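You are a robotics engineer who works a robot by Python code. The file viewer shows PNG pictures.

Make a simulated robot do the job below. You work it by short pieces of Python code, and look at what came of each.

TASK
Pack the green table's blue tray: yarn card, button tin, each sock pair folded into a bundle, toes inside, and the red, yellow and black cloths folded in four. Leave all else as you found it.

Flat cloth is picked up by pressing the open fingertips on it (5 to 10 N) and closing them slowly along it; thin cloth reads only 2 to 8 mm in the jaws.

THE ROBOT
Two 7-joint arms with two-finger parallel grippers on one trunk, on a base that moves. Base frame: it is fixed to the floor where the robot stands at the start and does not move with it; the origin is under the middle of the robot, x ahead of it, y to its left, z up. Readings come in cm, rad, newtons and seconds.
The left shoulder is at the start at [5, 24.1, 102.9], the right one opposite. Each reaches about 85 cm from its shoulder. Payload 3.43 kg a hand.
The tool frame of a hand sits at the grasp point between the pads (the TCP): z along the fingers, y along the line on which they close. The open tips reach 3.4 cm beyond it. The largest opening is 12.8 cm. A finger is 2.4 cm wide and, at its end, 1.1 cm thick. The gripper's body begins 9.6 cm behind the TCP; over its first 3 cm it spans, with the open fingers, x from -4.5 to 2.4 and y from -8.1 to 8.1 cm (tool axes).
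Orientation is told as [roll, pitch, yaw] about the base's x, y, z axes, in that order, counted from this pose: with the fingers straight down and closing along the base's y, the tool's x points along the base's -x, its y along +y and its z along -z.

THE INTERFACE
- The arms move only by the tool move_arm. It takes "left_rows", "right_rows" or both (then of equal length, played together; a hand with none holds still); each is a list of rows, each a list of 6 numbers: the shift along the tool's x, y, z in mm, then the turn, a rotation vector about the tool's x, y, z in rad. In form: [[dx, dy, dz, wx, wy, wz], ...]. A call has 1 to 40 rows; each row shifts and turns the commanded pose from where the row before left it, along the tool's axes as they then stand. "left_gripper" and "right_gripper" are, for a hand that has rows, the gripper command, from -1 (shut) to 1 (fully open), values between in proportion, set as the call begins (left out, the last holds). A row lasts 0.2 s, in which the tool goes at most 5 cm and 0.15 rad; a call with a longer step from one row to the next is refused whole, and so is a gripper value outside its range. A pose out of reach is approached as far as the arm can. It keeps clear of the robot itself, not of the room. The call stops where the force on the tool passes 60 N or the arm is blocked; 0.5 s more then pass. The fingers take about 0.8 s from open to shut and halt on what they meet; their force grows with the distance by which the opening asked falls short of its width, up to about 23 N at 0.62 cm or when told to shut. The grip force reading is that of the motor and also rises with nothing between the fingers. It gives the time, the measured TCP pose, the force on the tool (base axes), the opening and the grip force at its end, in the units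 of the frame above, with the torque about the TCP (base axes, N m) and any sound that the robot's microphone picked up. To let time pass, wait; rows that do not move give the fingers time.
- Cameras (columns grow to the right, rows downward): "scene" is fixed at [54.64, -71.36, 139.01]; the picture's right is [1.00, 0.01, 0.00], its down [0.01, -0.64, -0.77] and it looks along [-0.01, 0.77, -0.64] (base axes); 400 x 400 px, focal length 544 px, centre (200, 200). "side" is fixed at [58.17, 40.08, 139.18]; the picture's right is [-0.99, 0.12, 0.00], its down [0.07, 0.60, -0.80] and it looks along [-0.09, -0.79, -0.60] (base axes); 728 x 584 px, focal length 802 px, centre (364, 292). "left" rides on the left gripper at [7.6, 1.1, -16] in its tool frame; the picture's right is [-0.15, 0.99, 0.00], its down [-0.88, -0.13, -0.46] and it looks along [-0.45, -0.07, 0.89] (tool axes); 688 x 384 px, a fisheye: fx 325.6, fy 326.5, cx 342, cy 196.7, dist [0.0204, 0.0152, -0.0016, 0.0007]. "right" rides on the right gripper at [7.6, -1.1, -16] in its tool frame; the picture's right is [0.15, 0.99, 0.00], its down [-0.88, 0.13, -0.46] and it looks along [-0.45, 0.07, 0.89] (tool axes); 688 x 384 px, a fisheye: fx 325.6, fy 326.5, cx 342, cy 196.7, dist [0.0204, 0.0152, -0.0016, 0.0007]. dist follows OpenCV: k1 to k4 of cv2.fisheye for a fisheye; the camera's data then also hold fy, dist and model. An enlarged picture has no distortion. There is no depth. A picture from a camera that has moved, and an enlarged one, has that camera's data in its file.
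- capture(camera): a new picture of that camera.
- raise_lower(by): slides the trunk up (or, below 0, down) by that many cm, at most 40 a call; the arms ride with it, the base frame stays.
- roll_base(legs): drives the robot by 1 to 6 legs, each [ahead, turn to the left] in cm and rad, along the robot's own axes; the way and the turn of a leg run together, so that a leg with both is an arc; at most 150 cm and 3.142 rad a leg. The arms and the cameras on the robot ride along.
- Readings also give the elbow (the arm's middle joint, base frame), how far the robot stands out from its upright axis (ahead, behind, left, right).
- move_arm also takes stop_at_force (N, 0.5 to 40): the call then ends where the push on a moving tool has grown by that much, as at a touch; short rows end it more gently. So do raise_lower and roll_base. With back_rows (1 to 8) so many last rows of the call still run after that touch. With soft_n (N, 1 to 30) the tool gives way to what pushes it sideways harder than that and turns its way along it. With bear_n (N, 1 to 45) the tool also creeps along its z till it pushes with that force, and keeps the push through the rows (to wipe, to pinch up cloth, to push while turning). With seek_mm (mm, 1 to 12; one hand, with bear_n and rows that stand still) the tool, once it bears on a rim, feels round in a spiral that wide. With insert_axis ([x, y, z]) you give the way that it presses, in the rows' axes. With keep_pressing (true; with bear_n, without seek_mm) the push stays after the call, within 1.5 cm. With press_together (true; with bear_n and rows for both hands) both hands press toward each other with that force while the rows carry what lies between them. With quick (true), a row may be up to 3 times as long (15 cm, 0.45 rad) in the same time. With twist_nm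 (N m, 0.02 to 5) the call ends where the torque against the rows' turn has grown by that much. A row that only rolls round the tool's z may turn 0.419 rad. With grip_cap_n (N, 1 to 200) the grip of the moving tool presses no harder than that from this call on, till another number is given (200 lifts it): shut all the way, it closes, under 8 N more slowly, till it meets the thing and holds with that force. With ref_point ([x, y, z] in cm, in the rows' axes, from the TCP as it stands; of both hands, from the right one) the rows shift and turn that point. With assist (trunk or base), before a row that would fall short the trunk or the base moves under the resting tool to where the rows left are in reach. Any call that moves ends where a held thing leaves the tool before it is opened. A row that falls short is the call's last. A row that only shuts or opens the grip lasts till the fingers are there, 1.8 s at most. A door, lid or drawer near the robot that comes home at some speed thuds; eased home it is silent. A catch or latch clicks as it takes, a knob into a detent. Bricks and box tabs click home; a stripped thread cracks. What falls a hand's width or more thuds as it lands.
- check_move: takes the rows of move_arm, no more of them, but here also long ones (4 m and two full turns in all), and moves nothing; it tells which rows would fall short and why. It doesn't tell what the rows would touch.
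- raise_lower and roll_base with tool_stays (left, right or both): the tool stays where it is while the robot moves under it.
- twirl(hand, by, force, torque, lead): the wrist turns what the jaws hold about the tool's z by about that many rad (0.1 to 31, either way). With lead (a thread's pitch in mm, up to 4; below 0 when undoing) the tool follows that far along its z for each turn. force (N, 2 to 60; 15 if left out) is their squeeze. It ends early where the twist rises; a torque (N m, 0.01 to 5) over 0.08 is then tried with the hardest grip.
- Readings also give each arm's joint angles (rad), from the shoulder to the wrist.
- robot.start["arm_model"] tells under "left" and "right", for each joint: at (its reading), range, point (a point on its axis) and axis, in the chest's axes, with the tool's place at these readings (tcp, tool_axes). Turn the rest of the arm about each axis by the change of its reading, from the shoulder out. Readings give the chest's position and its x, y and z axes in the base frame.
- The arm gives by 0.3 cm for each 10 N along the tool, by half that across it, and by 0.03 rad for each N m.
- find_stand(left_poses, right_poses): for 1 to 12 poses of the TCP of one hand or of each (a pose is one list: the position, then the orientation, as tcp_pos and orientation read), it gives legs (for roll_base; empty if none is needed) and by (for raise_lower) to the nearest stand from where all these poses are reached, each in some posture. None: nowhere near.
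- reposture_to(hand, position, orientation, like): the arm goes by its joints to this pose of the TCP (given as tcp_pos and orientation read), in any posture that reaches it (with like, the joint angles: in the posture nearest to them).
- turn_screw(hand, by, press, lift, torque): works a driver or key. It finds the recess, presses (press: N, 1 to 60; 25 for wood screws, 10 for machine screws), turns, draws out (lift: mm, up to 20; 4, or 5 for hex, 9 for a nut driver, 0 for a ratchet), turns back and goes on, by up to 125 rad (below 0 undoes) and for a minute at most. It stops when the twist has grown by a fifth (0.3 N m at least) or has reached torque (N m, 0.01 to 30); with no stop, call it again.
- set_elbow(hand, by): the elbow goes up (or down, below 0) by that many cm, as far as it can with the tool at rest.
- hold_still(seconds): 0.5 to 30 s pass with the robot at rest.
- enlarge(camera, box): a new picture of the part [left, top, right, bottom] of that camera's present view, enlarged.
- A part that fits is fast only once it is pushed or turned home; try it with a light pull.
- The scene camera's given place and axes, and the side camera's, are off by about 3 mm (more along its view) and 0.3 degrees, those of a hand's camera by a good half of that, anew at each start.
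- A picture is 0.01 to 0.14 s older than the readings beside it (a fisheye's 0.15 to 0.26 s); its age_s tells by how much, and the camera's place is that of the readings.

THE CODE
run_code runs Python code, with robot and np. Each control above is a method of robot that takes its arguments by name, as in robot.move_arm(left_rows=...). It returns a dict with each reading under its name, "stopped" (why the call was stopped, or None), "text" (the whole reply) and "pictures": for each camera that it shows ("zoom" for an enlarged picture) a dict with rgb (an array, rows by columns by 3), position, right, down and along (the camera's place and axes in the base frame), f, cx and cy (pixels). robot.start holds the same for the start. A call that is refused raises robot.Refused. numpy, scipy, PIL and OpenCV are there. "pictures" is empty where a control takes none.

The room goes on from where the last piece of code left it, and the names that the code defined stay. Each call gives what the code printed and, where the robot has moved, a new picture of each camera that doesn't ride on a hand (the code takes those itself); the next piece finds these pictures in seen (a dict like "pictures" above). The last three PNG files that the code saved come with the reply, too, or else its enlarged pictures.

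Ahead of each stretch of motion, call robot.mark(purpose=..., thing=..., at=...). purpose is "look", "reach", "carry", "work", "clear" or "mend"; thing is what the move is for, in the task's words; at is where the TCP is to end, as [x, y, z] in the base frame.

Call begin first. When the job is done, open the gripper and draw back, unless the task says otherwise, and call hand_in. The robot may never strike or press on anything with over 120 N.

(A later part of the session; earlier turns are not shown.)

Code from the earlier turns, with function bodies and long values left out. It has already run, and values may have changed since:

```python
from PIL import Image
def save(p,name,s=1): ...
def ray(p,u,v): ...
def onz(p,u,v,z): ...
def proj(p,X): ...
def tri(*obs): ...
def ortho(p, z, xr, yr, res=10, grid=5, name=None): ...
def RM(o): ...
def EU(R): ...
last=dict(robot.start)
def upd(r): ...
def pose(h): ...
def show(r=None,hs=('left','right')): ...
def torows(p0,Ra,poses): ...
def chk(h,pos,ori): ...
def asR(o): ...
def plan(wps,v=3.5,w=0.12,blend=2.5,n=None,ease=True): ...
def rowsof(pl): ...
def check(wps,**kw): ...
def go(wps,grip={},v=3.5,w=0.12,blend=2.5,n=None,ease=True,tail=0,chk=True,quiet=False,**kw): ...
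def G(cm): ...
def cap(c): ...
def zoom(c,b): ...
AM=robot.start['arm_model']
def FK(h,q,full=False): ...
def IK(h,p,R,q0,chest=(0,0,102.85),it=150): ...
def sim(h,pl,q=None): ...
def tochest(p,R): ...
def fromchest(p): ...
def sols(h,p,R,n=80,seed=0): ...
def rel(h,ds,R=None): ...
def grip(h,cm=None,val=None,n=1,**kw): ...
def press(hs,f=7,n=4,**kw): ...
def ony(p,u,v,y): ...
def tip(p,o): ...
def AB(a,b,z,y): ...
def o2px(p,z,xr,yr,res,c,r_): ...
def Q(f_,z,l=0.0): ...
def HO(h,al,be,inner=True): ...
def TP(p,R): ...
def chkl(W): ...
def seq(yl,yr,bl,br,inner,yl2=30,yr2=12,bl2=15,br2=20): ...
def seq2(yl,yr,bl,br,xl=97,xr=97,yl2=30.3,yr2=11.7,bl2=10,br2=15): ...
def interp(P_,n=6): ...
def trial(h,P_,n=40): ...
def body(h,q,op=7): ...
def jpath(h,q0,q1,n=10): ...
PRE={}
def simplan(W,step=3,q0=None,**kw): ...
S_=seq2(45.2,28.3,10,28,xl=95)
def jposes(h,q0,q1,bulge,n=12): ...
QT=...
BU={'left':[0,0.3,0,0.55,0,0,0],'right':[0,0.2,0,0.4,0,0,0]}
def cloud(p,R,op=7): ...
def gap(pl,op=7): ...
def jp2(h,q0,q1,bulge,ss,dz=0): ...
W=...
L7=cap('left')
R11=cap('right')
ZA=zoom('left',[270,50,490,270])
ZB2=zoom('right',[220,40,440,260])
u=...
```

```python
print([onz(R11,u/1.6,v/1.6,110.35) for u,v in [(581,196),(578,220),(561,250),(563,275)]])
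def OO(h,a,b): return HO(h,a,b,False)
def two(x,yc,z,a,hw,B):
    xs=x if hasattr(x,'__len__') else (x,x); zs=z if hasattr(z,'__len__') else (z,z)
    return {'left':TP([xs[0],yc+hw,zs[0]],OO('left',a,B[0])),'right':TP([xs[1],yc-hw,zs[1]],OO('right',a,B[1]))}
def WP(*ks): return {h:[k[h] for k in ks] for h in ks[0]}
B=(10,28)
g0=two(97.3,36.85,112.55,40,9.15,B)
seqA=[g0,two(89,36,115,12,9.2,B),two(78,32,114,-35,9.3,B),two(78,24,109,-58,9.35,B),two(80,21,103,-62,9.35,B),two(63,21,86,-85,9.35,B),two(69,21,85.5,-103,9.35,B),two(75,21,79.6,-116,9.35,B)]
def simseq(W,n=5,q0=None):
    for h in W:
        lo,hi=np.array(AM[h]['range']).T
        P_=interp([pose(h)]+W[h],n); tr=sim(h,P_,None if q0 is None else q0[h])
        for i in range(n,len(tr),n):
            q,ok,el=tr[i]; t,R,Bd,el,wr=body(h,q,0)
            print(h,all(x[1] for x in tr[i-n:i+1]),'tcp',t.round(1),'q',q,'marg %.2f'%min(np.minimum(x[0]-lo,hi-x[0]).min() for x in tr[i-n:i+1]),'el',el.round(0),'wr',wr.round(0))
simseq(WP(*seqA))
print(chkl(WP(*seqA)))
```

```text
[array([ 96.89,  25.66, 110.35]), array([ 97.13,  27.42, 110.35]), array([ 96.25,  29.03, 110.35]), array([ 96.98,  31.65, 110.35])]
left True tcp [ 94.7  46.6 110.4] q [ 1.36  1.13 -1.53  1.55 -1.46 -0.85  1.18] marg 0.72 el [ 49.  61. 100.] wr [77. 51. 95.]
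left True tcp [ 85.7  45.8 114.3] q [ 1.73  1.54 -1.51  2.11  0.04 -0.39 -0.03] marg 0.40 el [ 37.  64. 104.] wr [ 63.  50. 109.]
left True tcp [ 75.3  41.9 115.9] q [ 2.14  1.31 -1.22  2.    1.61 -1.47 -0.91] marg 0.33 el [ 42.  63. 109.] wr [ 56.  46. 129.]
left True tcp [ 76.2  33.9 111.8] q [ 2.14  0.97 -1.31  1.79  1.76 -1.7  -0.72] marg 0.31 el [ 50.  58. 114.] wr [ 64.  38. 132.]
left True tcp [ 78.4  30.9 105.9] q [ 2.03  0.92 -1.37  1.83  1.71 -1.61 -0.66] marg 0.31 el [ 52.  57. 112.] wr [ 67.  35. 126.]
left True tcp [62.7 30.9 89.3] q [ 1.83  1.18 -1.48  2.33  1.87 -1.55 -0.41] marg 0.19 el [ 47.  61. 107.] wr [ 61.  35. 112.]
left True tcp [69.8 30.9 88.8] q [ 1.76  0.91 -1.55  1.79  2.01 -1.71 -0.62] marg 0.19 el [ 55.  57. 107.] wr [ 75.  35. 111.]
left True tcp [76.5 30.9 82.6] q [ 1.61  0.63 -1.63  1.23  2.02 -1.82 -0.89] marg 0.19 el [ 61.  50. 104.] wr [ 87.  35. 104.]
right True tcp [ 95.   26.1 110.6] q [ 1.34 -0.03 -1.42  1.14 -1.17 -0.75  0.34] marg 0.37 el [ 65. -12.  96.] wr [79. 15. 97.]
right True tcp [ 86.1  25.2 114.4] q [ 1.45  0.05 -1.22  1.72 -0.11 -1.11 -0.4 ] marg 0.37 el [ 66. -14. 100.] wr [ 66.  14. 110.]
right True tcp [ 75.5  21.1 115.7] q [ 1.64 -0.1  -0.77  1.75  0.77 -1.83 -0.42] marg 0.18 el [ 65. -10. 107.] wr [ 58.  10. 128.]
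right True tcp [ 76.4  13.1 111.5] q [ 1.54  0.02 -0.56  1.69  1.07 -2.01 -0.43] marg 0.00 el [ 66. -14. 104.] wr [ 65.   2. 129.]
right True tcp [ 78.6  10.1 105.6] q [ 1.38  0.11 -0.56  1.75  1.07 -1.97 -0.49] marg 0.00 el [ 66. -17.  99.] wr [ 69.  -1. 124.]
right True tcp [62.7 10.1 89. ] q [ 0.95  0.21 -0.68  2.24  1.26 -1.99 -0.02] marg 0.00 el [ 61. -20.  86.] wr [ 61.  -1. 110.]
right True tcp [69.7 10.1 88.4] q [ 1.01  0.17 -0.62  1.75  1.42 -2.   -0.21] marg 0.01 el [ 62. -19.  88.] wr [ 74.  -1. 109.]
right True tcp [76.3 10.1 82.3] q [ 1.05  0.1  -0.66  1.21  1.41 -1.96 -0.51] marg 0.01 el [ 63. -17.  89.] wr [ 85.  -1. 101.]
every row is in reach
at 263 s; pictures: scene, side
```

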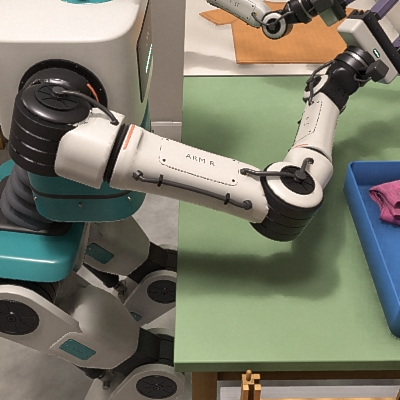

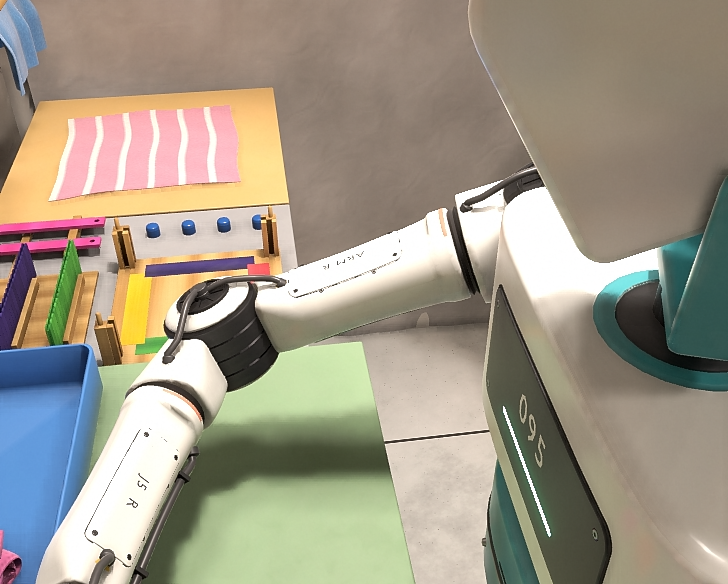

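```python
print(robot.start['text'][:1500])
def evalseq(h,P_,q,dz=0,n=5):
    lo,hi=np.array(AM[h]['range']).T
    P2=[(p-[0,0,dz],R) for p,R in P_]
    tr=sim(h,interp(P2,n),q); Q=np.array([t[0] for t in tr])
    return all(t[1] for t in tr),np.minimum(Q-lo,hi-Q).min(0),min(t[2][2] for t in tr)+dz,Q[-1]
def mk(b2,yc=21,xo=0):
    Bs=lambda s:(10,28+(b2-28)*s)
    return [two(97.3,36.85,112.55,40,9.15,Bs(0)),two(89,36,115,15,9.2,Bs(0.2)),two(78,32,113,-25,9.3,Bs(0.6)),two(78+xo,yc+3,108,-50,9.35,Bs(1)),two(80+xo,yc,103,-58,9.35,Bs(1)),two(63+xo,yc,86,-85,9.35,Bs(1)),two(69+xo,yc,85.5,-103,9.35,Bs(1)),two(75+xo,yc,79.6,-116,9.35,Bs(1))]
for dz in (0,6,12):
  for b2 in (28,20,12):
    for yc in (21,26):
        Wq=WP(*mk(b2,yc)); h='right'; p0,R0_=pose(h)
        P_=[(p0+[0,0,dz],R0_),(p0,R0_)]+Wq[h]
        print(dz,b2,yc,*evalseq(h,P_,last[h+'_joint angles'],dz))
```

```text
time_s: 0.0
left_tcp_pos: [37.17, 1.55, 103.08]
left_orientation: [0.002, 0.0, -0.002]
left_ft_force: [0.0, 0.0, 0.0]
left_wrist_torque: [0.0, 0.0, 0.0]
left_opening: 12.78
left_gripper_force: 0.0
left_joint angles: [1.892, 0.194, -1.171, 1.571, -1.222, 2.011, -1.623]
left_elbow: [34.0, 28.3, 113.3]
right_tcp_pos: [38.0, -33.72, 98.07]
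right_orientation: [0.0, 0.0, 0.0]
right_ft_force: [0.0, 0.0, 0.0]
right_wrist_torque: [0.0, 0.0, 0.0]
right_opening: 12.78
right_gripper_force: 0.0
right_joint angles: [-0.283, 2.196, 0.559, 1.881, -0.942, 1.566, -2.567]
right_elbow: [11.9, -48.7, 120.6]
trunk travel left (down, up): [-20.0, 20.1]
robot x, y, heading: [0.03, -0.02, 0.001]
stands out: [43.0, 28.0, 35.0, 56.0]
chest position: [-0.0, -0.0, 102.87]
chest axes: [[1.0, 0.0, 0.0], [0.0, 1.0, 0.0], [0.0, 0.0, 1.0]]
0 28 21 True [1.4  0.35 1.11 0.27 1.45 0.   2.49] 86.31358664742535 [ 1.05  0.1  -0.65  1.21  1.4  -1.96 -0.51]
0 28 26 True [1.4  0.34 1.11 0.37 1.54 0.   2.5 ] 86.35771504359309 [ 1.08 -0.03 -0.65  1.11  1.32 -1.93 -0.5 ]
0 20 21 True [1.37 0.25 1.11 0.35 1.38 0.   2.49] 90.83618340030844 [ 1.18  0.08 -0.83  1.1   1.47 -1.96 -0.51]
0 20 26 True [1.37 0.22 1.11 0.46 1.46 0.   2.48] 90.96520851919398 [ 1.21 -0.06 -0.82  0.97  1.4  -1.93 -0.52]
0 12 21 True [1.22 0.16 1.11 0.44 1.32 0.   2.46] 92.85287583249864 [ 1.3   0.02 -0.99  0.98  1.52 -1.98 -0.54]
0 12 26 True [1.23 0.16 1.11 0.57 1.39 0.   2.43] 92.85287583249864 [ 1.34 -0.14 -0.98  0.8   1.46 -1.94 -0.57]
6 28 21 True [1.6  0.35 1.04 0.25 1.55 0.   2.37] 86.60090896183156 [ 0.93  0.06 -0.6   1.18  1.24 -1.94 -0.63]
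6 28 26 True [1.6  0.33 1.04 0.35 1.55 0.   2.38] 86.57822369639794 [ 0.95 -0.07 -0.58  1.07  1.15 -1.9  -0.63]
6 20 21 True [1.56 0.25 1.04 0.31 1.54 0.   2.39] 91.00547341379065 [ 1.06  0.06 -0.79  1.08  1.32 -1.92 -0.61]
6 20 26 True [1.57 0.22 1.04 0.43 1.55 0.   2.39] 91.11172287877014 [ 1.09 -0.08 -0.78  0.94  1.26 -1.89 -0.62]
6 12 21 True [1.39 0.16 1.04 0.39 1.46 0.   2.38] 95.5593670402822 [ 1.18  0.01 -0.97  0.96  1.4  -1.92 -0.62]
6 12 26 True [1.4  0.16 1.04 0.53 1.53 0.   2.35] 95.56743744869573 [ 1.22 -0.15 -0.96  0.77  1.34 -1.89 -0.65]
12 28 21 True [1.66 0.31 0.97 0.26 1.42 0.07 2.25] 89.21448527766586 [ 0.85  0.04 -0.59  1.09  1.14 -1.86 -0.76]
12 28 26 True [1.72 0.31 0.97 0.36 1.42 0.1  2.26] 89.56462225799194 [ 0.89 -0.07 -0.61  0.98  1.1  -1.81 -0.74]
12 20 21 True [1.74 0.28 0.97 0.32 1.42 0.   2.26] 91.4580614190464 [ 0.94  0.   -0.7   1.    1.14 -1.89 -0.74]
12 20 26 True [1.74 0.23 0.97 0.43 1.42 0.   2.25] 91.41157070748673 [ 0.98 -0.14 -0.68  0.85  1.06 -1.85 -0.75]
12 12 21 True [1.58 0.19 0.97 0.39 1.42 0.   2.27] 95.66607654278921 [ 1.07 -0.03 -0.91  0.88  1.23 -1.88 -0.73]
12 12 26 True [1.59 0.16 0.97 0.51 1.42 0.   2.24] 95.83648231326177 [ 1.12 -0.2  -0.9   0.67  1.17 -1.82 -0.76]
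at 263 s; pictures: none, as the robot has not moved
```

```python
def mk2(B,yc=21,xo=0):
    return [two(97.3,36.85,112.55,40,9.15,B),two(90,35,115,15,9.2,B),two(79,29,113,-25,9.3,B),two(78+xo,yc+2,108,-50,9.35,B),two(80+xo,yc,103,-58,9.35,B),two(63+xo,yc,86,-85,9.35,B),two(69+xo,yc,85.5,-103,9.35,B),two(75+xo,yc,79.6,-116,9.35,B)]
for b in (20,17,14):
    Wq=WP(*mk2((10,b)))
    print(b,*evalseq('right',[pose('right')]+Wq['right'],last['right_joint angles']))
    print(chkl(Wq))
simseq(WP(*mk2((10,18))))
```

```text
20 True [1.37 0.17 1.11 0.35 1.38 0.   2.34] 90.8363098639905 [ 1.18  0.08 -0.83  1.1   1.47 -1.96 -0.51]
every row is in reach
17 True [1.32 0.14 1.11 0.38 1.36 0.   2.26] 92.48099968137933 [ 1.23  0.06 -0.89  1.06  1.49 -1.97 -0.52]
every row is in reach
14 True [1.26 0.06 1.11 0.41 1.33 0.   2.19] 92.85287583249864 [ 1.27  0.04 -0.95  1.01  1.51 -1.97 -0.53]
every row is in reach
left True tcp [ 94.7  46.6 110.4] q [ 1.36  1.13 -1.53  1.55 -1.46 -0.85  1.18] marg 0.72 el [ 49.  61. 100.] wr [77. 51. 95.]
left True tcp [ 86.8  44.8 114.1] q [ 1.69  1.49 -1.52  2.1  -0.21 -0.43  0.17] marg 0.42 el [ 39.  64. 104.] wr [ 64.  49. 108.]
left True tcp [ 76.   38.9 114.4] q [ 2.14  1.38 -1.31  2.21  1.43 -1.26 -0.76] marg 0.26 el [ 41.  64. 108.] wr [ 55.  43. 124.]
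left True tcp [ 75.8  32.9 110.6] q [ 2.16  1.05 -1.36  1.98  1.68 -1.56 -0.65] marg 0.30 el [ 48.  59. 113.] wr [ 61.  37. 128.]
left True tcp [ 78.2  30.9 105.8] q [ 2.08  0.96 -1.42  1.91  1.68 -1.53 -0.63] marg 0.45 el [ 51.  58. 113.] wr [ 66.  35. 126.]
left True tcp [62.7 30.9 89.3] q [ 1.89  1.18 -1.54  2.33  1.88 -1.53 -0.42] marg 0.19 el [ 47.  61. 107.] wr [ 61.  35. 112.]
left True tcp [69.8 30.9 88.8] q [ 1.8   0.91 -1.61  1.79  2.03 -1.69 -0.64] marg 0.19 el [ 55.  57. 108.] wr [ 75.  35. 111.]
left True tcp [76.5 30.9 82.6] q [ 1.65  0.63 -1.68  1.23  2.06 -1.79 -0.9 ] marg 0.21 el [ 61.  50. 105.] wr [ 87.  35. 104.]
right True tcp [ 94.8  26.6 110.5] q [ 1.3  -0.17 -1.38  1.02 -1.17 -0.92  0.27] marg 0.23 el [64. -7. 95.] wr [78. 19. 96.]
right True tcp [ 86.9  24.7 114.2] q [ 1.28 -0.11 -1.13  1.64 -0.39 -1.21 -0.5 ] marg 0.23 el [ 65. -10.  95.] wr [ 65.  17. 108.]
right True tcp [ 76.1  18.6 114.4] q [ 1.51 -0.18 -0.79  1.87  0.39 -2.   -0.55] marg 0.01 el [ 65.  -8. 103.] wr [ 56.  11. 124.]
right True tcp [ 75.9  12.6 110.5] q [ 1.63  0.07 -0.76  1.78  1.03 -2.01 -0.32] marg 0.00 el [ 66. -15. 106.] wr [ 61.   5. 128.]
right True tcp [ 78.3  10.6 105.7] q [ 1.52  0.13 -0.75  1.74  1.07 -1.98 -0.38] marg 0.00 el [ 66. -17. 103.] wr [ 66.   3. 125.]
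right True tcp [62.7 10.6 89.2] q [ 1.16  0.2  -0.87  2.14  1.36 -1.99  0.11] marg 0.00 el [ 64. -19.  92.] wr [ 61.   3. 112.]
right True tcp [69.7 10.6 88.7] q [ 1.19  0.17 -0.82  1.65  1.5  -1.99 -0.17] marg 0.02 el [ 64. -18.  93.] wr [ 75.   3. 111.]
right True tcp [76.4 10.6 82.5] q [ 1.21  0.07 -0.87  1.07  1.48 -1.96 -0.52] marg 0.02 el [ 64. -15.  93.] wr [ 86.   3. 103.]
at 263 s; pictures: scene, side
```

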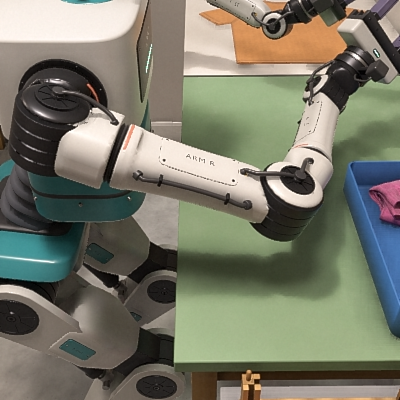

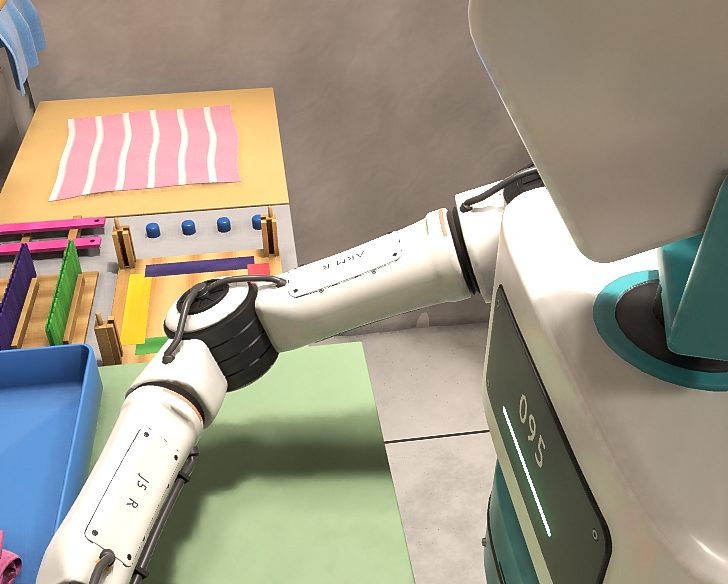

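```python
B=(10,19)
def mk3(B,yc=21,xo=0):
    return [two(97.4,36.9,112.6,40,9.2,B),two(90,36.6,115.5,22,9.25,B),two(82,35.5,116,-2,9.3,B),two(78,27,111,-28,9.35,B),two(79+xo,yc,104,-45,9.35,B),two(63+xo,yc,86,-78,9.35,B),two(69+xo,yc,85.5,-100,9.35,B),two(75+xo,yc,79.6,-116,9.35,B)]
K=mk3(B); simseq(WP(*K)); print(chkl(WP(*K)))
W1=WP(K[0])
print(check(W1,v=2,w=0.06))
for h in W1: print(h,W1[h][0][0])
```

```text
left True tcp [ 94.8  46.7 110.4] q [ 1.37  1.13 -1.53  1.54 -1.47 -0.85  1.18] marg 0.72 el [ 49.  61. 100.] wr [77. 51. 96.]
left True tcp [ 86.9  46.4 114.2] q [ 1.56  1.5  -1.47  2.04 -0.72 -0.45  0.6 ] marg 0.47 el [ 39.  64. 103.] wr [ 65.  51. 106.]
left True tcp [ 78.6  45.4 116.1] q [ 1.73  1.67 -1.17  2.25  1.09 -0.66 -0.81] marg 0.26 el [ 33.  64. 104.] wr [ 55.  50. 117.]
left True tcp [ 75.   36.9 112.6] q [ 1.87  1.32 -1.03  2.26  1.41 -1.37 -0.69] marg 0.23 el [ 43.  63. 107.] wr [ 55.  41. 123.]
left True tcp [ 76.6  30.9 106.4] q [ 1.85  1.05 -1.13  2.15  1.46 -1.54 -0.54] marg 0.25 el [ 50.  60. 108.] wr [ 60.  35. 123.]
left True tcp [62.3 30.9 89.3] q [ 1.64  1.23 -1.25  2.44  1.75 -1.57 -0.35] marg 0.07 el [ 47.  62. 105.] wr [ 57.  35. 112.]
left True tcp [69.6 30.9 88.8] q [ 1.61  0.92 -1.34  1.84  1.91 -1.77 -0.57] marg 0.07 el [ 55.  57. 104.] wr [ 74.  35. 112.]
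left True tcp [76.5 30.9 82.6] q [ 1.51  0.63 -1.45  1.23  1.91 -1.9  -0.85] marg 0.11 el [ 61.  50. 102.] wr [ 87.  35. 104.]
right True tcp [ 94.9  26.6 110.5] q [ 1.3  -0.16 -1.39  1.03 -1.17 -0.9   0.28] marg 0.25 el [64. -8. 95.] wr [78. 19. 96.]
right True tcp [ 87.   26.2 114.3] q [ 1.28 -0.11 -1.19  1.57 -0.54 -1.12 -0.4 ] marg 0.25 el [64. -9. 95.] wr [ 66.  19. 106.]
right True tcp [ 78.8  25.1 116.1] q [ 1.36 -0.27 -0.96  1.79 -0.1  -1.65 -0.67] marg 0.13 el [64. -5. 98.] wr [ 56.  17. 117.]
right True tcp [ 75.2  16.5 112.5] q [ 1.53 -0.06 -0.82  1.97  0.56 -2.   -0.43] marg 0.00 el [ 66. -11. 103.] wr [ 55.   9. 123.]
right True tcp [ 76.7  10.5 106.3] q [ 1.43  0.12 -0.73  1.98  0.85 -2.01 -0.4 ] marg 0.00 el [ 66. -17. 100.] wr [ 61.   3. 122.]
right True tcp [62.3 10.5 89.1] q [ 1.16  0.21 -0.9   2.25  1.26 -1.99  0.13] marg 0.00 el [ 63. -20.  92.] wr [ 58.   3. 111.]
right True tcp [69.6 10.5 88.7] q [ 1.17  0.18 -0.81  1.71  1.46 -1.98 -0.16] marg 0.02 el [ 64. -19.  92.] wr [ 73.   3. 111.]
right True tcp [76.4 10.5 82.5] q [ 1.2   0.07 -0.85  1.09  1.48 -1.96 -0.52] marg 0.03 el [ 64. -15.  93.] wr [ 86.   3. 103.]
every row is in reach
7 rows: every row is in reach
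left [ 94.84  46.69 110.45]
right [ 94.94  26.59 110.53]
at 263 s; pictures: scene, side
```

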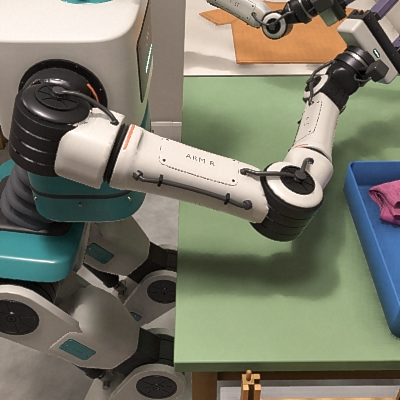

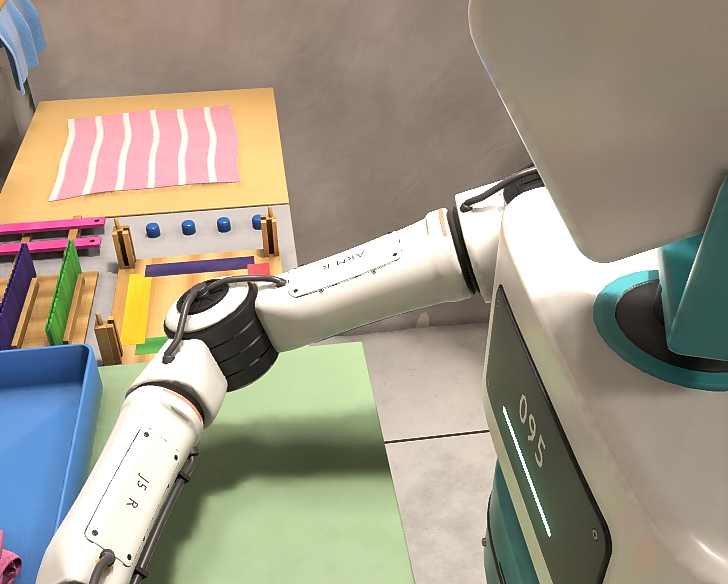

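```python
robot.mark(purpose='reach',thing='red cloth',at=[float(x) for x in W1['left'][0][0]])
r=go(W1,v=2.2,w=0.06)
L8=cap('left'); R12=cap('right')
save(L8,'l.png',1.6); save(R12,'r.png',1.6)
```

```text
t 264.8 stopped None base [29.7, 9.64, 0.011] chest [29.74, 9.26, 103.04] out [71.0, 28.0, 57.0, 30.0]
  left [94.87, 46.76, 110.47] [2.26, 0.108, -1.705] F [0.0, -1.6, 1.8] open 6.05 gf 0.0 q [1.403, 1.133, -1.58, 1.543, -1.45, -0.866, 1.19] elb [49.1, 60.7, 100.5]
  right [94.92, 26.6, 110.52] [-2.238, 0.213, 1.829] F [-2.0, -0.4, 2.5] open 5.98 gf 0.0 q [1.304, -0.154, -1.389, 1.038, -1.155, -0.906, 0.269] elb [64.2, -7.9, 95.4]
at 265 s; pictures: scene, side, l.png, r.png
```

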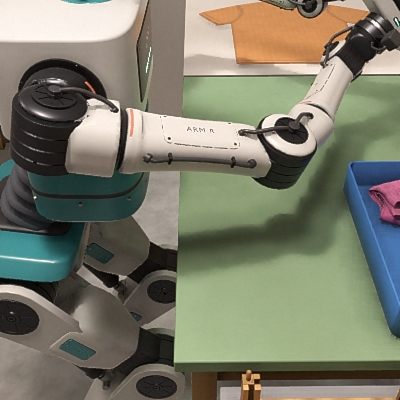

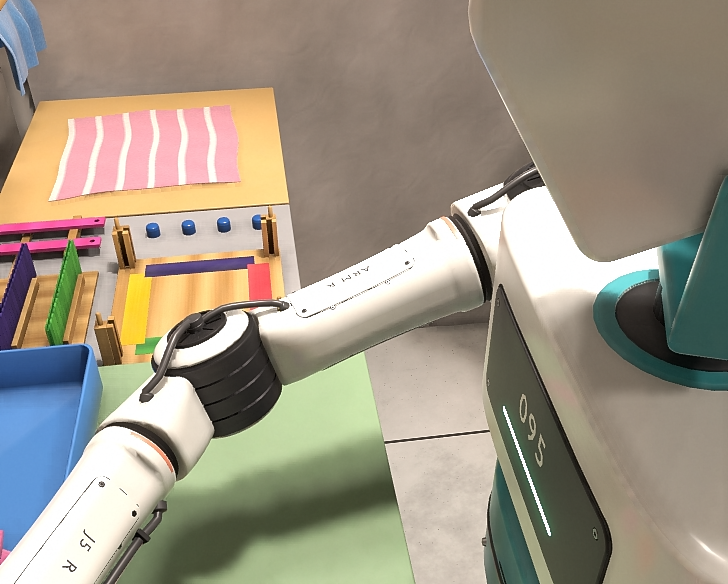

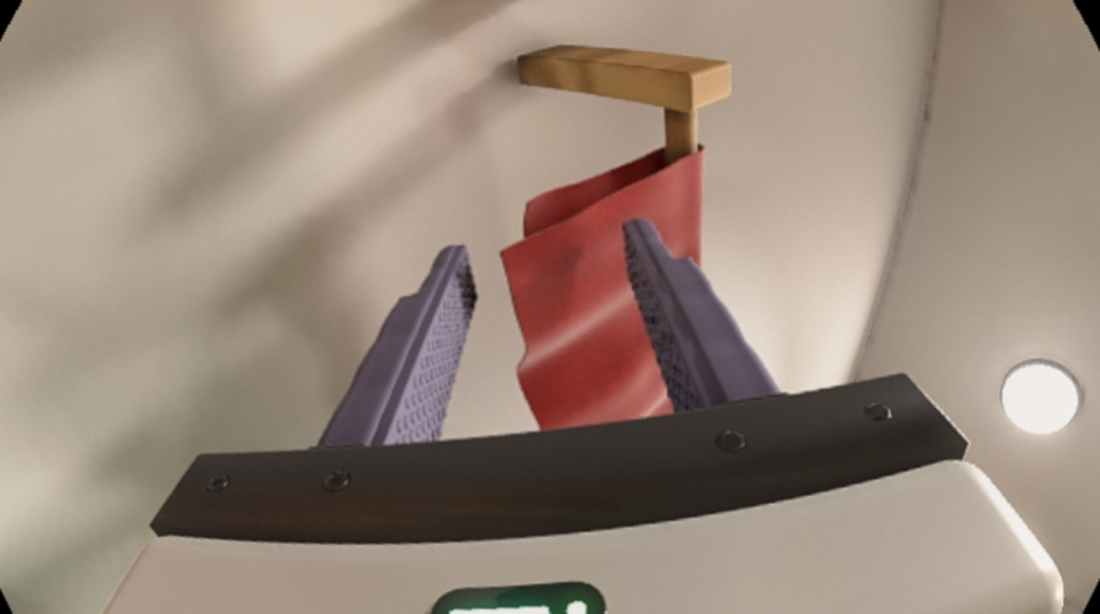

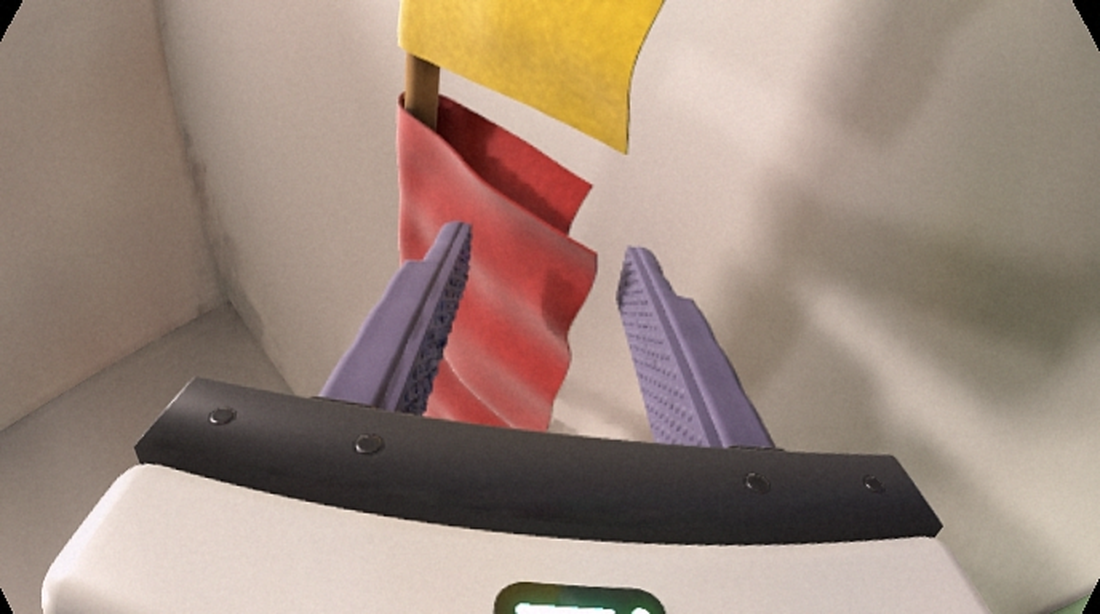

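```python
cl,e1=tri((L7,498/1.6,168/1.6),(L8,501/1.6,252/1.6),(R11,526/1.6,404/1.6)); cr,e2=tri((R11,581/1.6,196/1.6),(R12,597/1.6,255/1.6))
print(cl,e1,cr,e2)
for h,c in(('left',cl),('right',cr)):
    p,R=pose(h); print(h,'corner in tool',R.T@(c-p))
ok=all(-0.5<(pose(h)[1].T@(c-pose(h)[0]))[2]<2.2 for h,c in(('left',cl),('right',cr)))
if ok:
    r=grip(['left','right'],val=-1,n=1,grip_cap_n=12)
    L9=cap('left'); R13=cap('right')
    save(L9,'l.png',1.6); save(R13,'r.png',1.6)
```

```text
[ 96.62  48.24 110.34] [0.1, 0.16, 0.26] [ 95.63  24.31 109.58] [0.05, 0.05]
left corner in tool [ 1.67 -1.22  0.99]
right corner in tool [ 2.14  1.18 -0.8 ]
at 265 s; pictures: none, as the robot has not moved
```

```python
a=np.asarray(Image.open('z_red.png')); print(a.shape)
for k in ['ZR','ZG','ZL1','ZL2','ZC','ZS','ZT']:
    b=np.asarray(globals()[k]['rgb']); print(k,b.shape,globals()[k]['position'])
    s=a.shape[0]/b.shape[0]
    if b.shape[0]==b.shape[1]:
        df=np.abs(np.asarray(Image.fromarray(b.astype(np.uint8)).resize(a.shape[:2]),float)-a).mean(); print('  diff',df)
        if df<5:
            ZRED=globals()[k]
            print(tri((ZRED,54/s,370/s),(R11,581/1.6,196/1.6),(R12,597/1.6,255/1.6)), tri((ZRED,547/s,293/s),(L7,498/1.6,168/1.6),(R11,526/1.6,404/1.6)))
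```

```text
(894, 894, 3)
ZR (688, 688, 3) [ 68.46 -26.1  112.61]
  diff 56.02717887248989
ZG (688, 688, 3) [ 29.33  11.1  117.89]
  diff 50.49910122500321
ZL1 (688, 688, 3) [ 26.68  11.27 120.87]
  diff 60.807107871350475
ZL2 (688, 688, 3) [ 29.33  11.1  117.89]
  diff 62.44516054498713
ZC (688, 688, 3) [ 58.86 -14.52 117.09]
  diff 36.3489703500176
ZS (400, 400, 3) [ 54.64 -71.36 139.01]
  diff 42.303849759853996
ZT (688, 688, 3) [ 58.86 -14.52 117.09]
  diff 56.527694364785035
at 265 s; pictures: none, as the robot has not moved
```

```python
r=grip(['left','right'],val=-1,n=1,grip_cap_n=12)
L9=cap('left'); R13=cap('right')
ZA=zoom('left',[260,80,440,260]); ZB2=zoom('right',[250,80,430,260])
save(ZA,'za.png'); save(ZB2,'zb.png')
```

```text
t 268.5 stopped None base [29.7, 9.64, 0.011] chest [29.74, 9.26, 103.04] out [69.0, 28.0, 57.0, 30.0]
  left [94.89, 46.72, 110.5] [2.26, 0.108, -1.705] F [-0.6, -2.3, 2.4] open 0.2 gf 11.6 q [1.403, 1.133, -1.58, 1.543, -1.45, -0.864, 1.189] elb [49.1, 60.7, 100.5]
  right [94.95, 26.62, 110.51] [-2.236, 0.213, 1.827] F [-0.8, 0.1, 1.6] open 0.2 gf 11.8 q [1.304, -0.155, -1.389, 1.037, -1.155, -0.906, 0.269] elb [64.2, -7.9, 95.4]
at 269 s; pictures: scene, side, za.png, zb.png
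```

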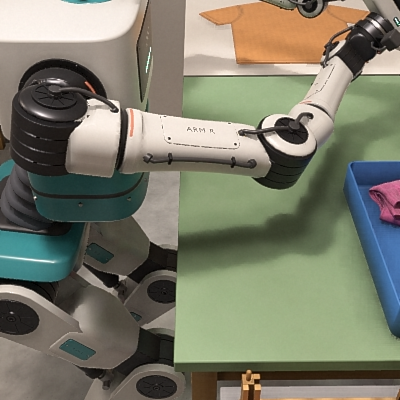

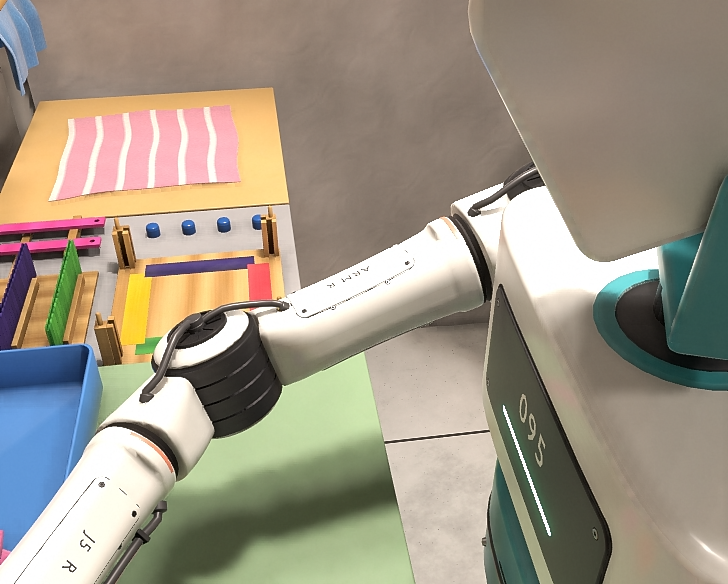

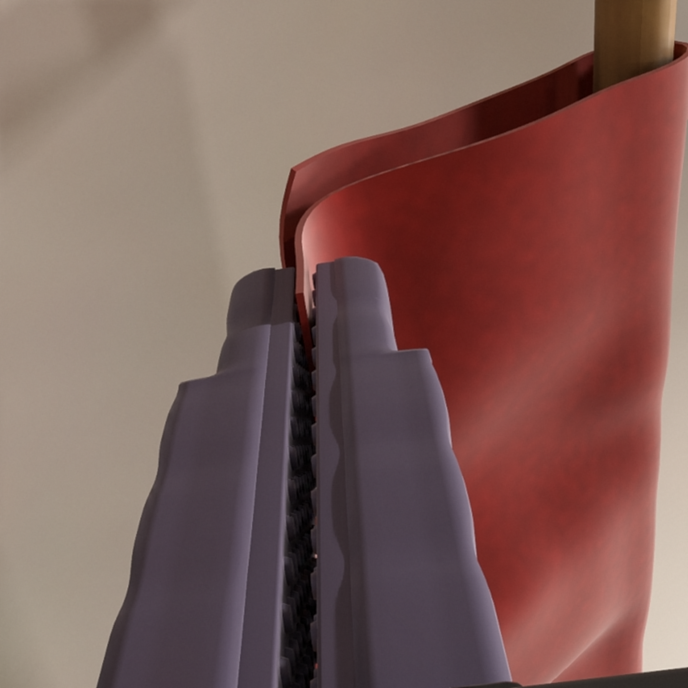

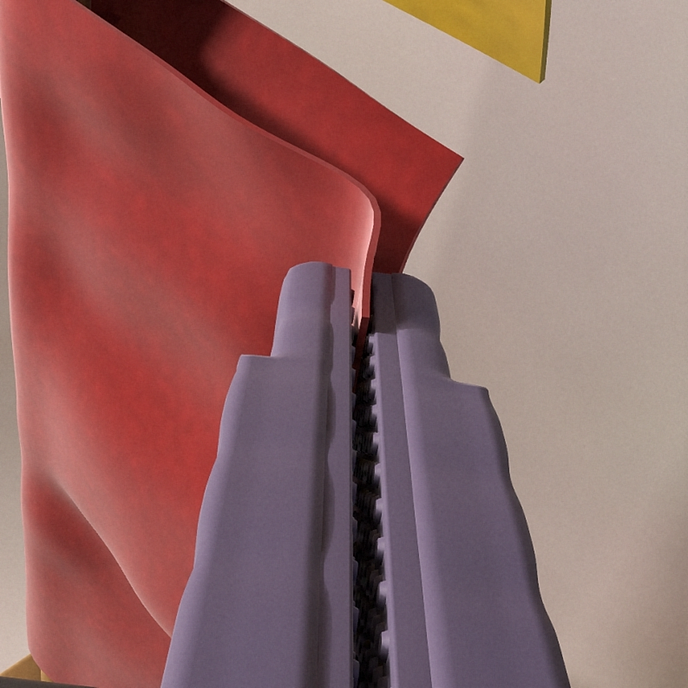

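```python
K=mk3(B)
W2=WP(K[1],K[2],K[3],two(79,21,105,-45,9.35,B))
print(check(W2,v=2.6,w=0.09))
robot.mark(purpose='carry',thing='red cloth',at=[float(x) for x in W2['left'][-1][0]])
r=go(W2,grip={'left':-1,'right':-1},v=2.6,w=0.09,grip_cap_n=15)
L10=cap('left'); R14=cap('right')
save(L10,'l.png',1.6); save(R14,'r.png',1.6)
```

```text
19 rows: every row is in reach
t 272.8 stopped None base [29.7, 9.64, 0.011] chest [29.77, 9.27, 102.23] out [50.0, 28.0, 57.0, 34.0]
  left [76.6, 30.93, 107.19] [0.794, -0.117, -1.695] F [-0.9, -1.5, 1.8] open 0.2 gf 13.9 q [1.932, 1.04, -1.178, 2.119, 1.492, -1.548, -0.548] elb [50.3, 59.3, 109.1]
  right [76.82, 10.52, 107.15] [-0.817, -0.23, 1.812] F [-1.1, -0.2, 0.4] open 0.2 gf 13.1 q [1.51, 0.155, -0.759, 1.946, 0.93, -1.969, -0.368] elb [65.8, -18.0, 101.8]
at 274 s; pictures: scene, side, l.png, r.png
```

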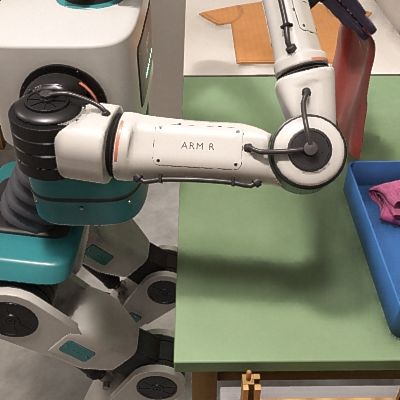

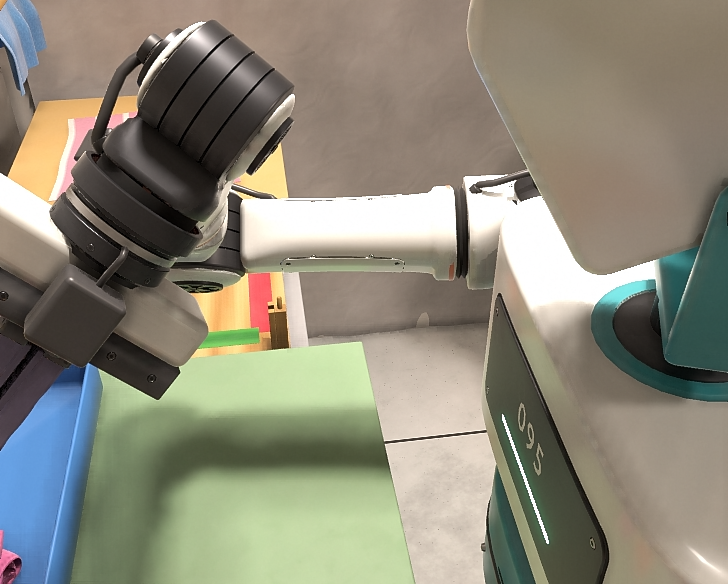

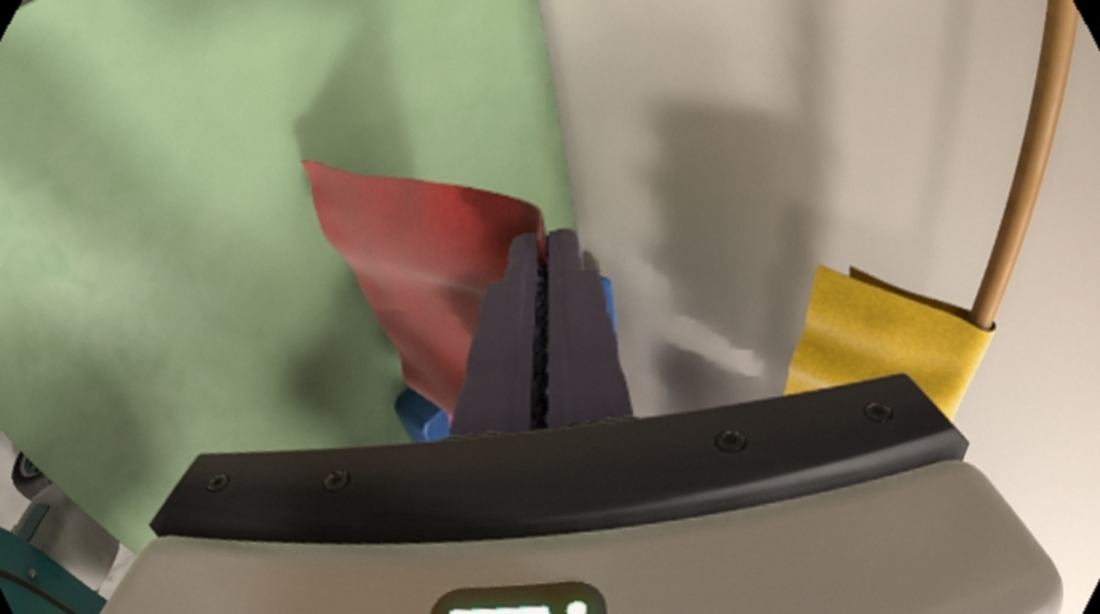

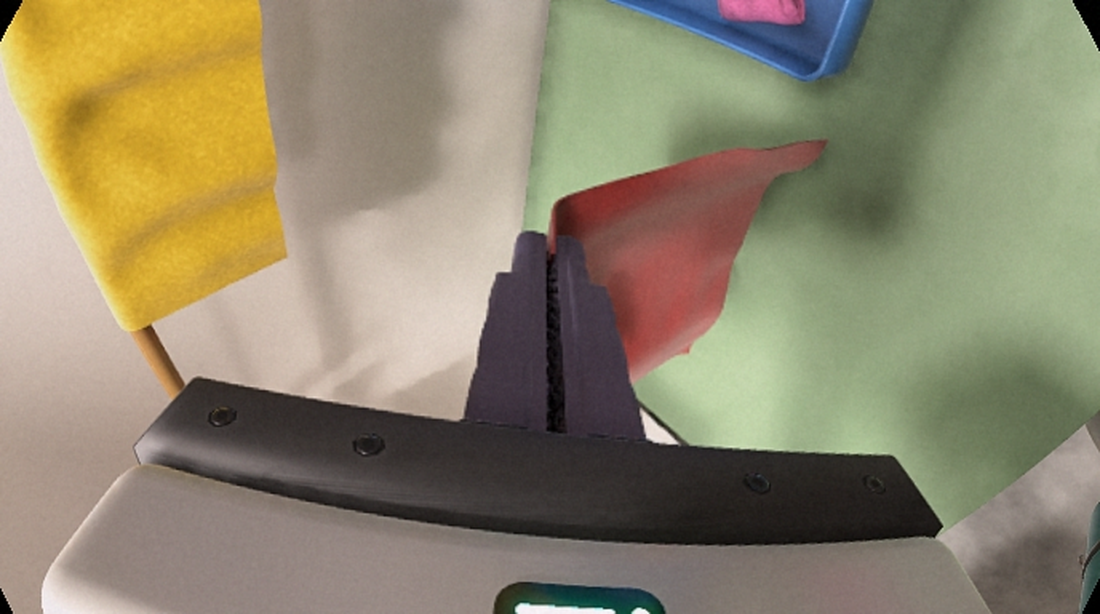

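```python
L10=cap('left'); R14=cap('right'); S2=cap('scene')
save(L10,'l.png',1.6); save(R14,'r.png',1.6)
ZS2=zoom('scene',[260,0,400,200]); save(ZS2,'za.png',2)
```

```text
at 277 s; pictures: l.png, r.png, za.png
```

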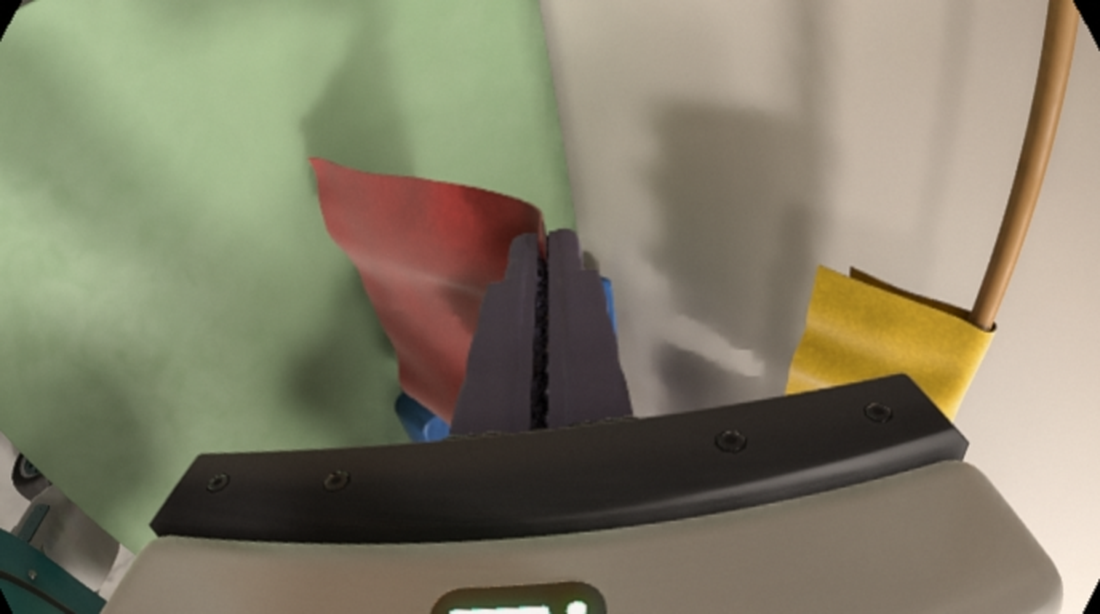

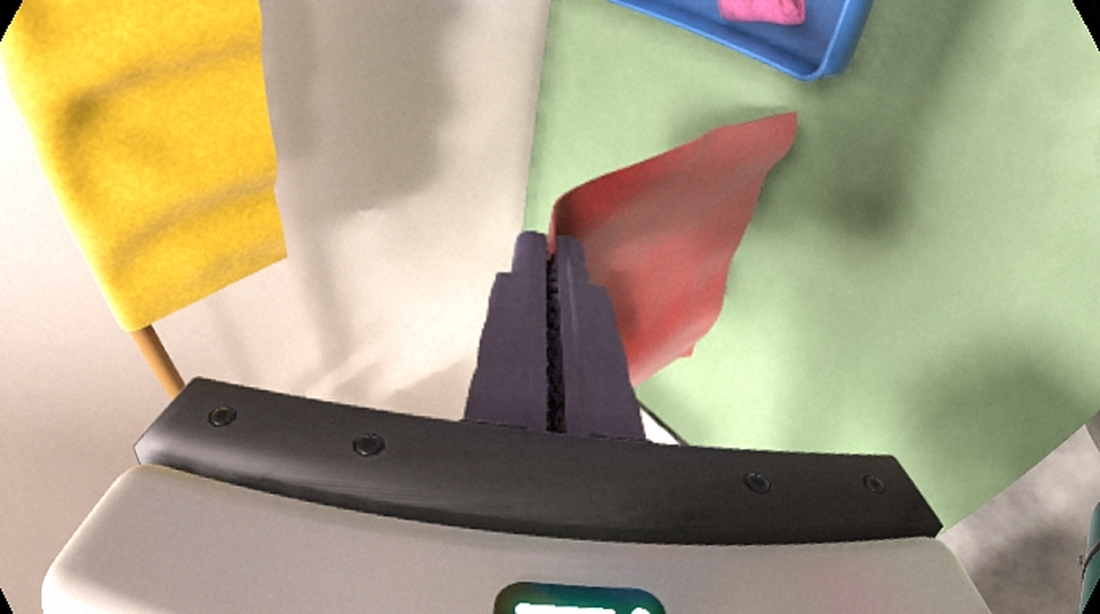

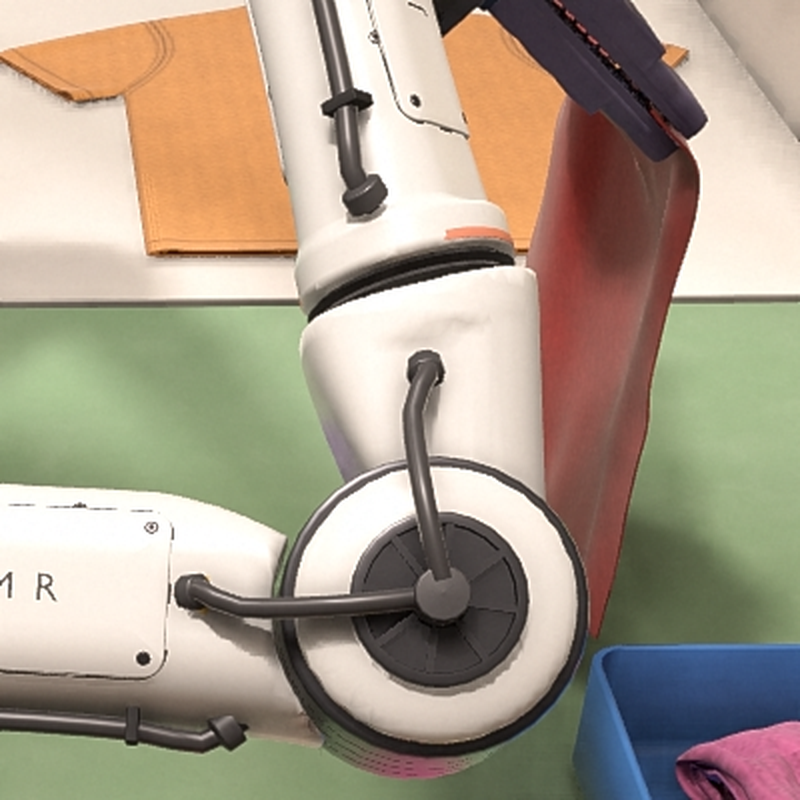

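```python
print(tri((L10,309/1.6,158/1.6),(R14,691/1.6,356/1.6)))
print(tri((R14,797/1.6,112/1.6),(ZS2,597/2,637/2)), tri((R14,797/1.6,112/1.6),(L10,401/1.6,390/1.6)))
for h in('left','right'):
    p,R=pose(h); print(h,'tip',p+3.4*R[:,2])
```

```text
(array([78.49, 32.88, 83.12]), [0.08, 0.08])
(array([79.88,  8.49, 82.78]), [0.5, 0.5]) (array([79.43,  8.99, 81.04]), [0.46, 0.46])
left tip [ 78.97  30.35 104.82]
right tip [ 79.1   11.63 104.88]
at 277 s; pictures: none, as the robot has not moved
```

```python
yc=21.4
W3=WP(two(78.3,21.3,100.8,-50,9.45,B),two(75,yc,98.2,-56,9.5,B),two(69.5,yc,93,-68,9.5,B),two(63.3,yc,86.3,-84,9.5,B))
print(check(W3,v=1.9,w=0.06,blend=1.5)); simseq(W3)
robot.mark(purpose='work',thing='red cloth',at=[float(x) for x in W3['left'][-1][0]])
r=go(W3,v=1.9,w=0.06,blend=1.5)
L11=cap('left'); R15=cap('right')
save(L11,'l.png',1.6); save(R15,'r.png',1.6)
```

```text
15 rows: every row is in reach
left True tcp [ 76.1  31.3 103.4] q [ 1.88  1.07 -1.21  2.14  1.52 -1.53 -0.55] marg 0.37 el [ 50.  60. 108.] wr [ 61.  35. 121.]
left True tcp [ 73.1  31.5 101. ] q [ 1.87  1.11 -1.21  2.2   1.61 -1.57 -0.51] marg 0.32 el [ 49.  60. 107.] wr [ 60.  36. 120.]
left True tcp [68.2 31.5 96.1] q [ 1.82  1.15 -1.23  2.27  1.75 -1.61 -0.45] marg 0.24 el [ 48.  61. 106.] wr [ 60.  36. 118.]
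left True tcp [63.  31.5 89.6] q [ 1.72  1.19 -1.31  2.32  1.86 -1.62 -0.41] marg 0.19 el [ 48.  62. 105.] wr [ 61.  36. 113.]
right True tcp [ 76.2  10.7 103.3] q [ 1.43  0.16 -0.77  1.97  0.95 -1.97 -0.33] marg 0.03 el [ 66. -18.  99.] wr [ 62.   3. 120.]
right True tcp [ 73.2  10.8 100.9] q [ 1.41  0.16 -0.79  2.02  1.06 -2.01 -0.21] marg 0.00 el [ 66. -18.  99.] wr [ 61.   3. 119.]
right True tcp [68.3 10.8 96. ] q [ 1.35  0.19 -0.83  2.09  1.24 -2.01 -0.02] marg 0.00 el [ 65. -19.  97.] wr [ 60.   3. 117.]
right True tcp [63.  10.8 89.5] q [ 1.18  0.19 -0.85  2.14  1.36 -1.99  0.11] marg 0.00 el [ 64. -19.  92.] wr [ 61.   3. 112.]
t 280.3 stopped None base [29.7, 9.64, 0.011] chest [29.74, 9.26, 102.33] out [40.0, 28.0, 58.0, 40.0]
  left [62.96, 31.49, 89.57] [0.106, -0.175, -1.593] F [-0.6, -0.5, 1.9] open 0.2 gf 13.6 q [1.705, 1.187, -1.3, 2.32, 1.857, -1.618, -0.415] elb [47.6, 61.5, 104.6]
  right [62.89, 10.73, 89.46] [-0.113, -0.333, 1.607] F [-0.2, 1.1, -1.5] open 0.2 gf 13.7 q [1.456, 0.379, -1.124, 2.15, 1.538, -1.656, 0.154] elb [64.4, -24.4, 99.8]
at 280 s; pictures: scene, side, l.png, r.png
```

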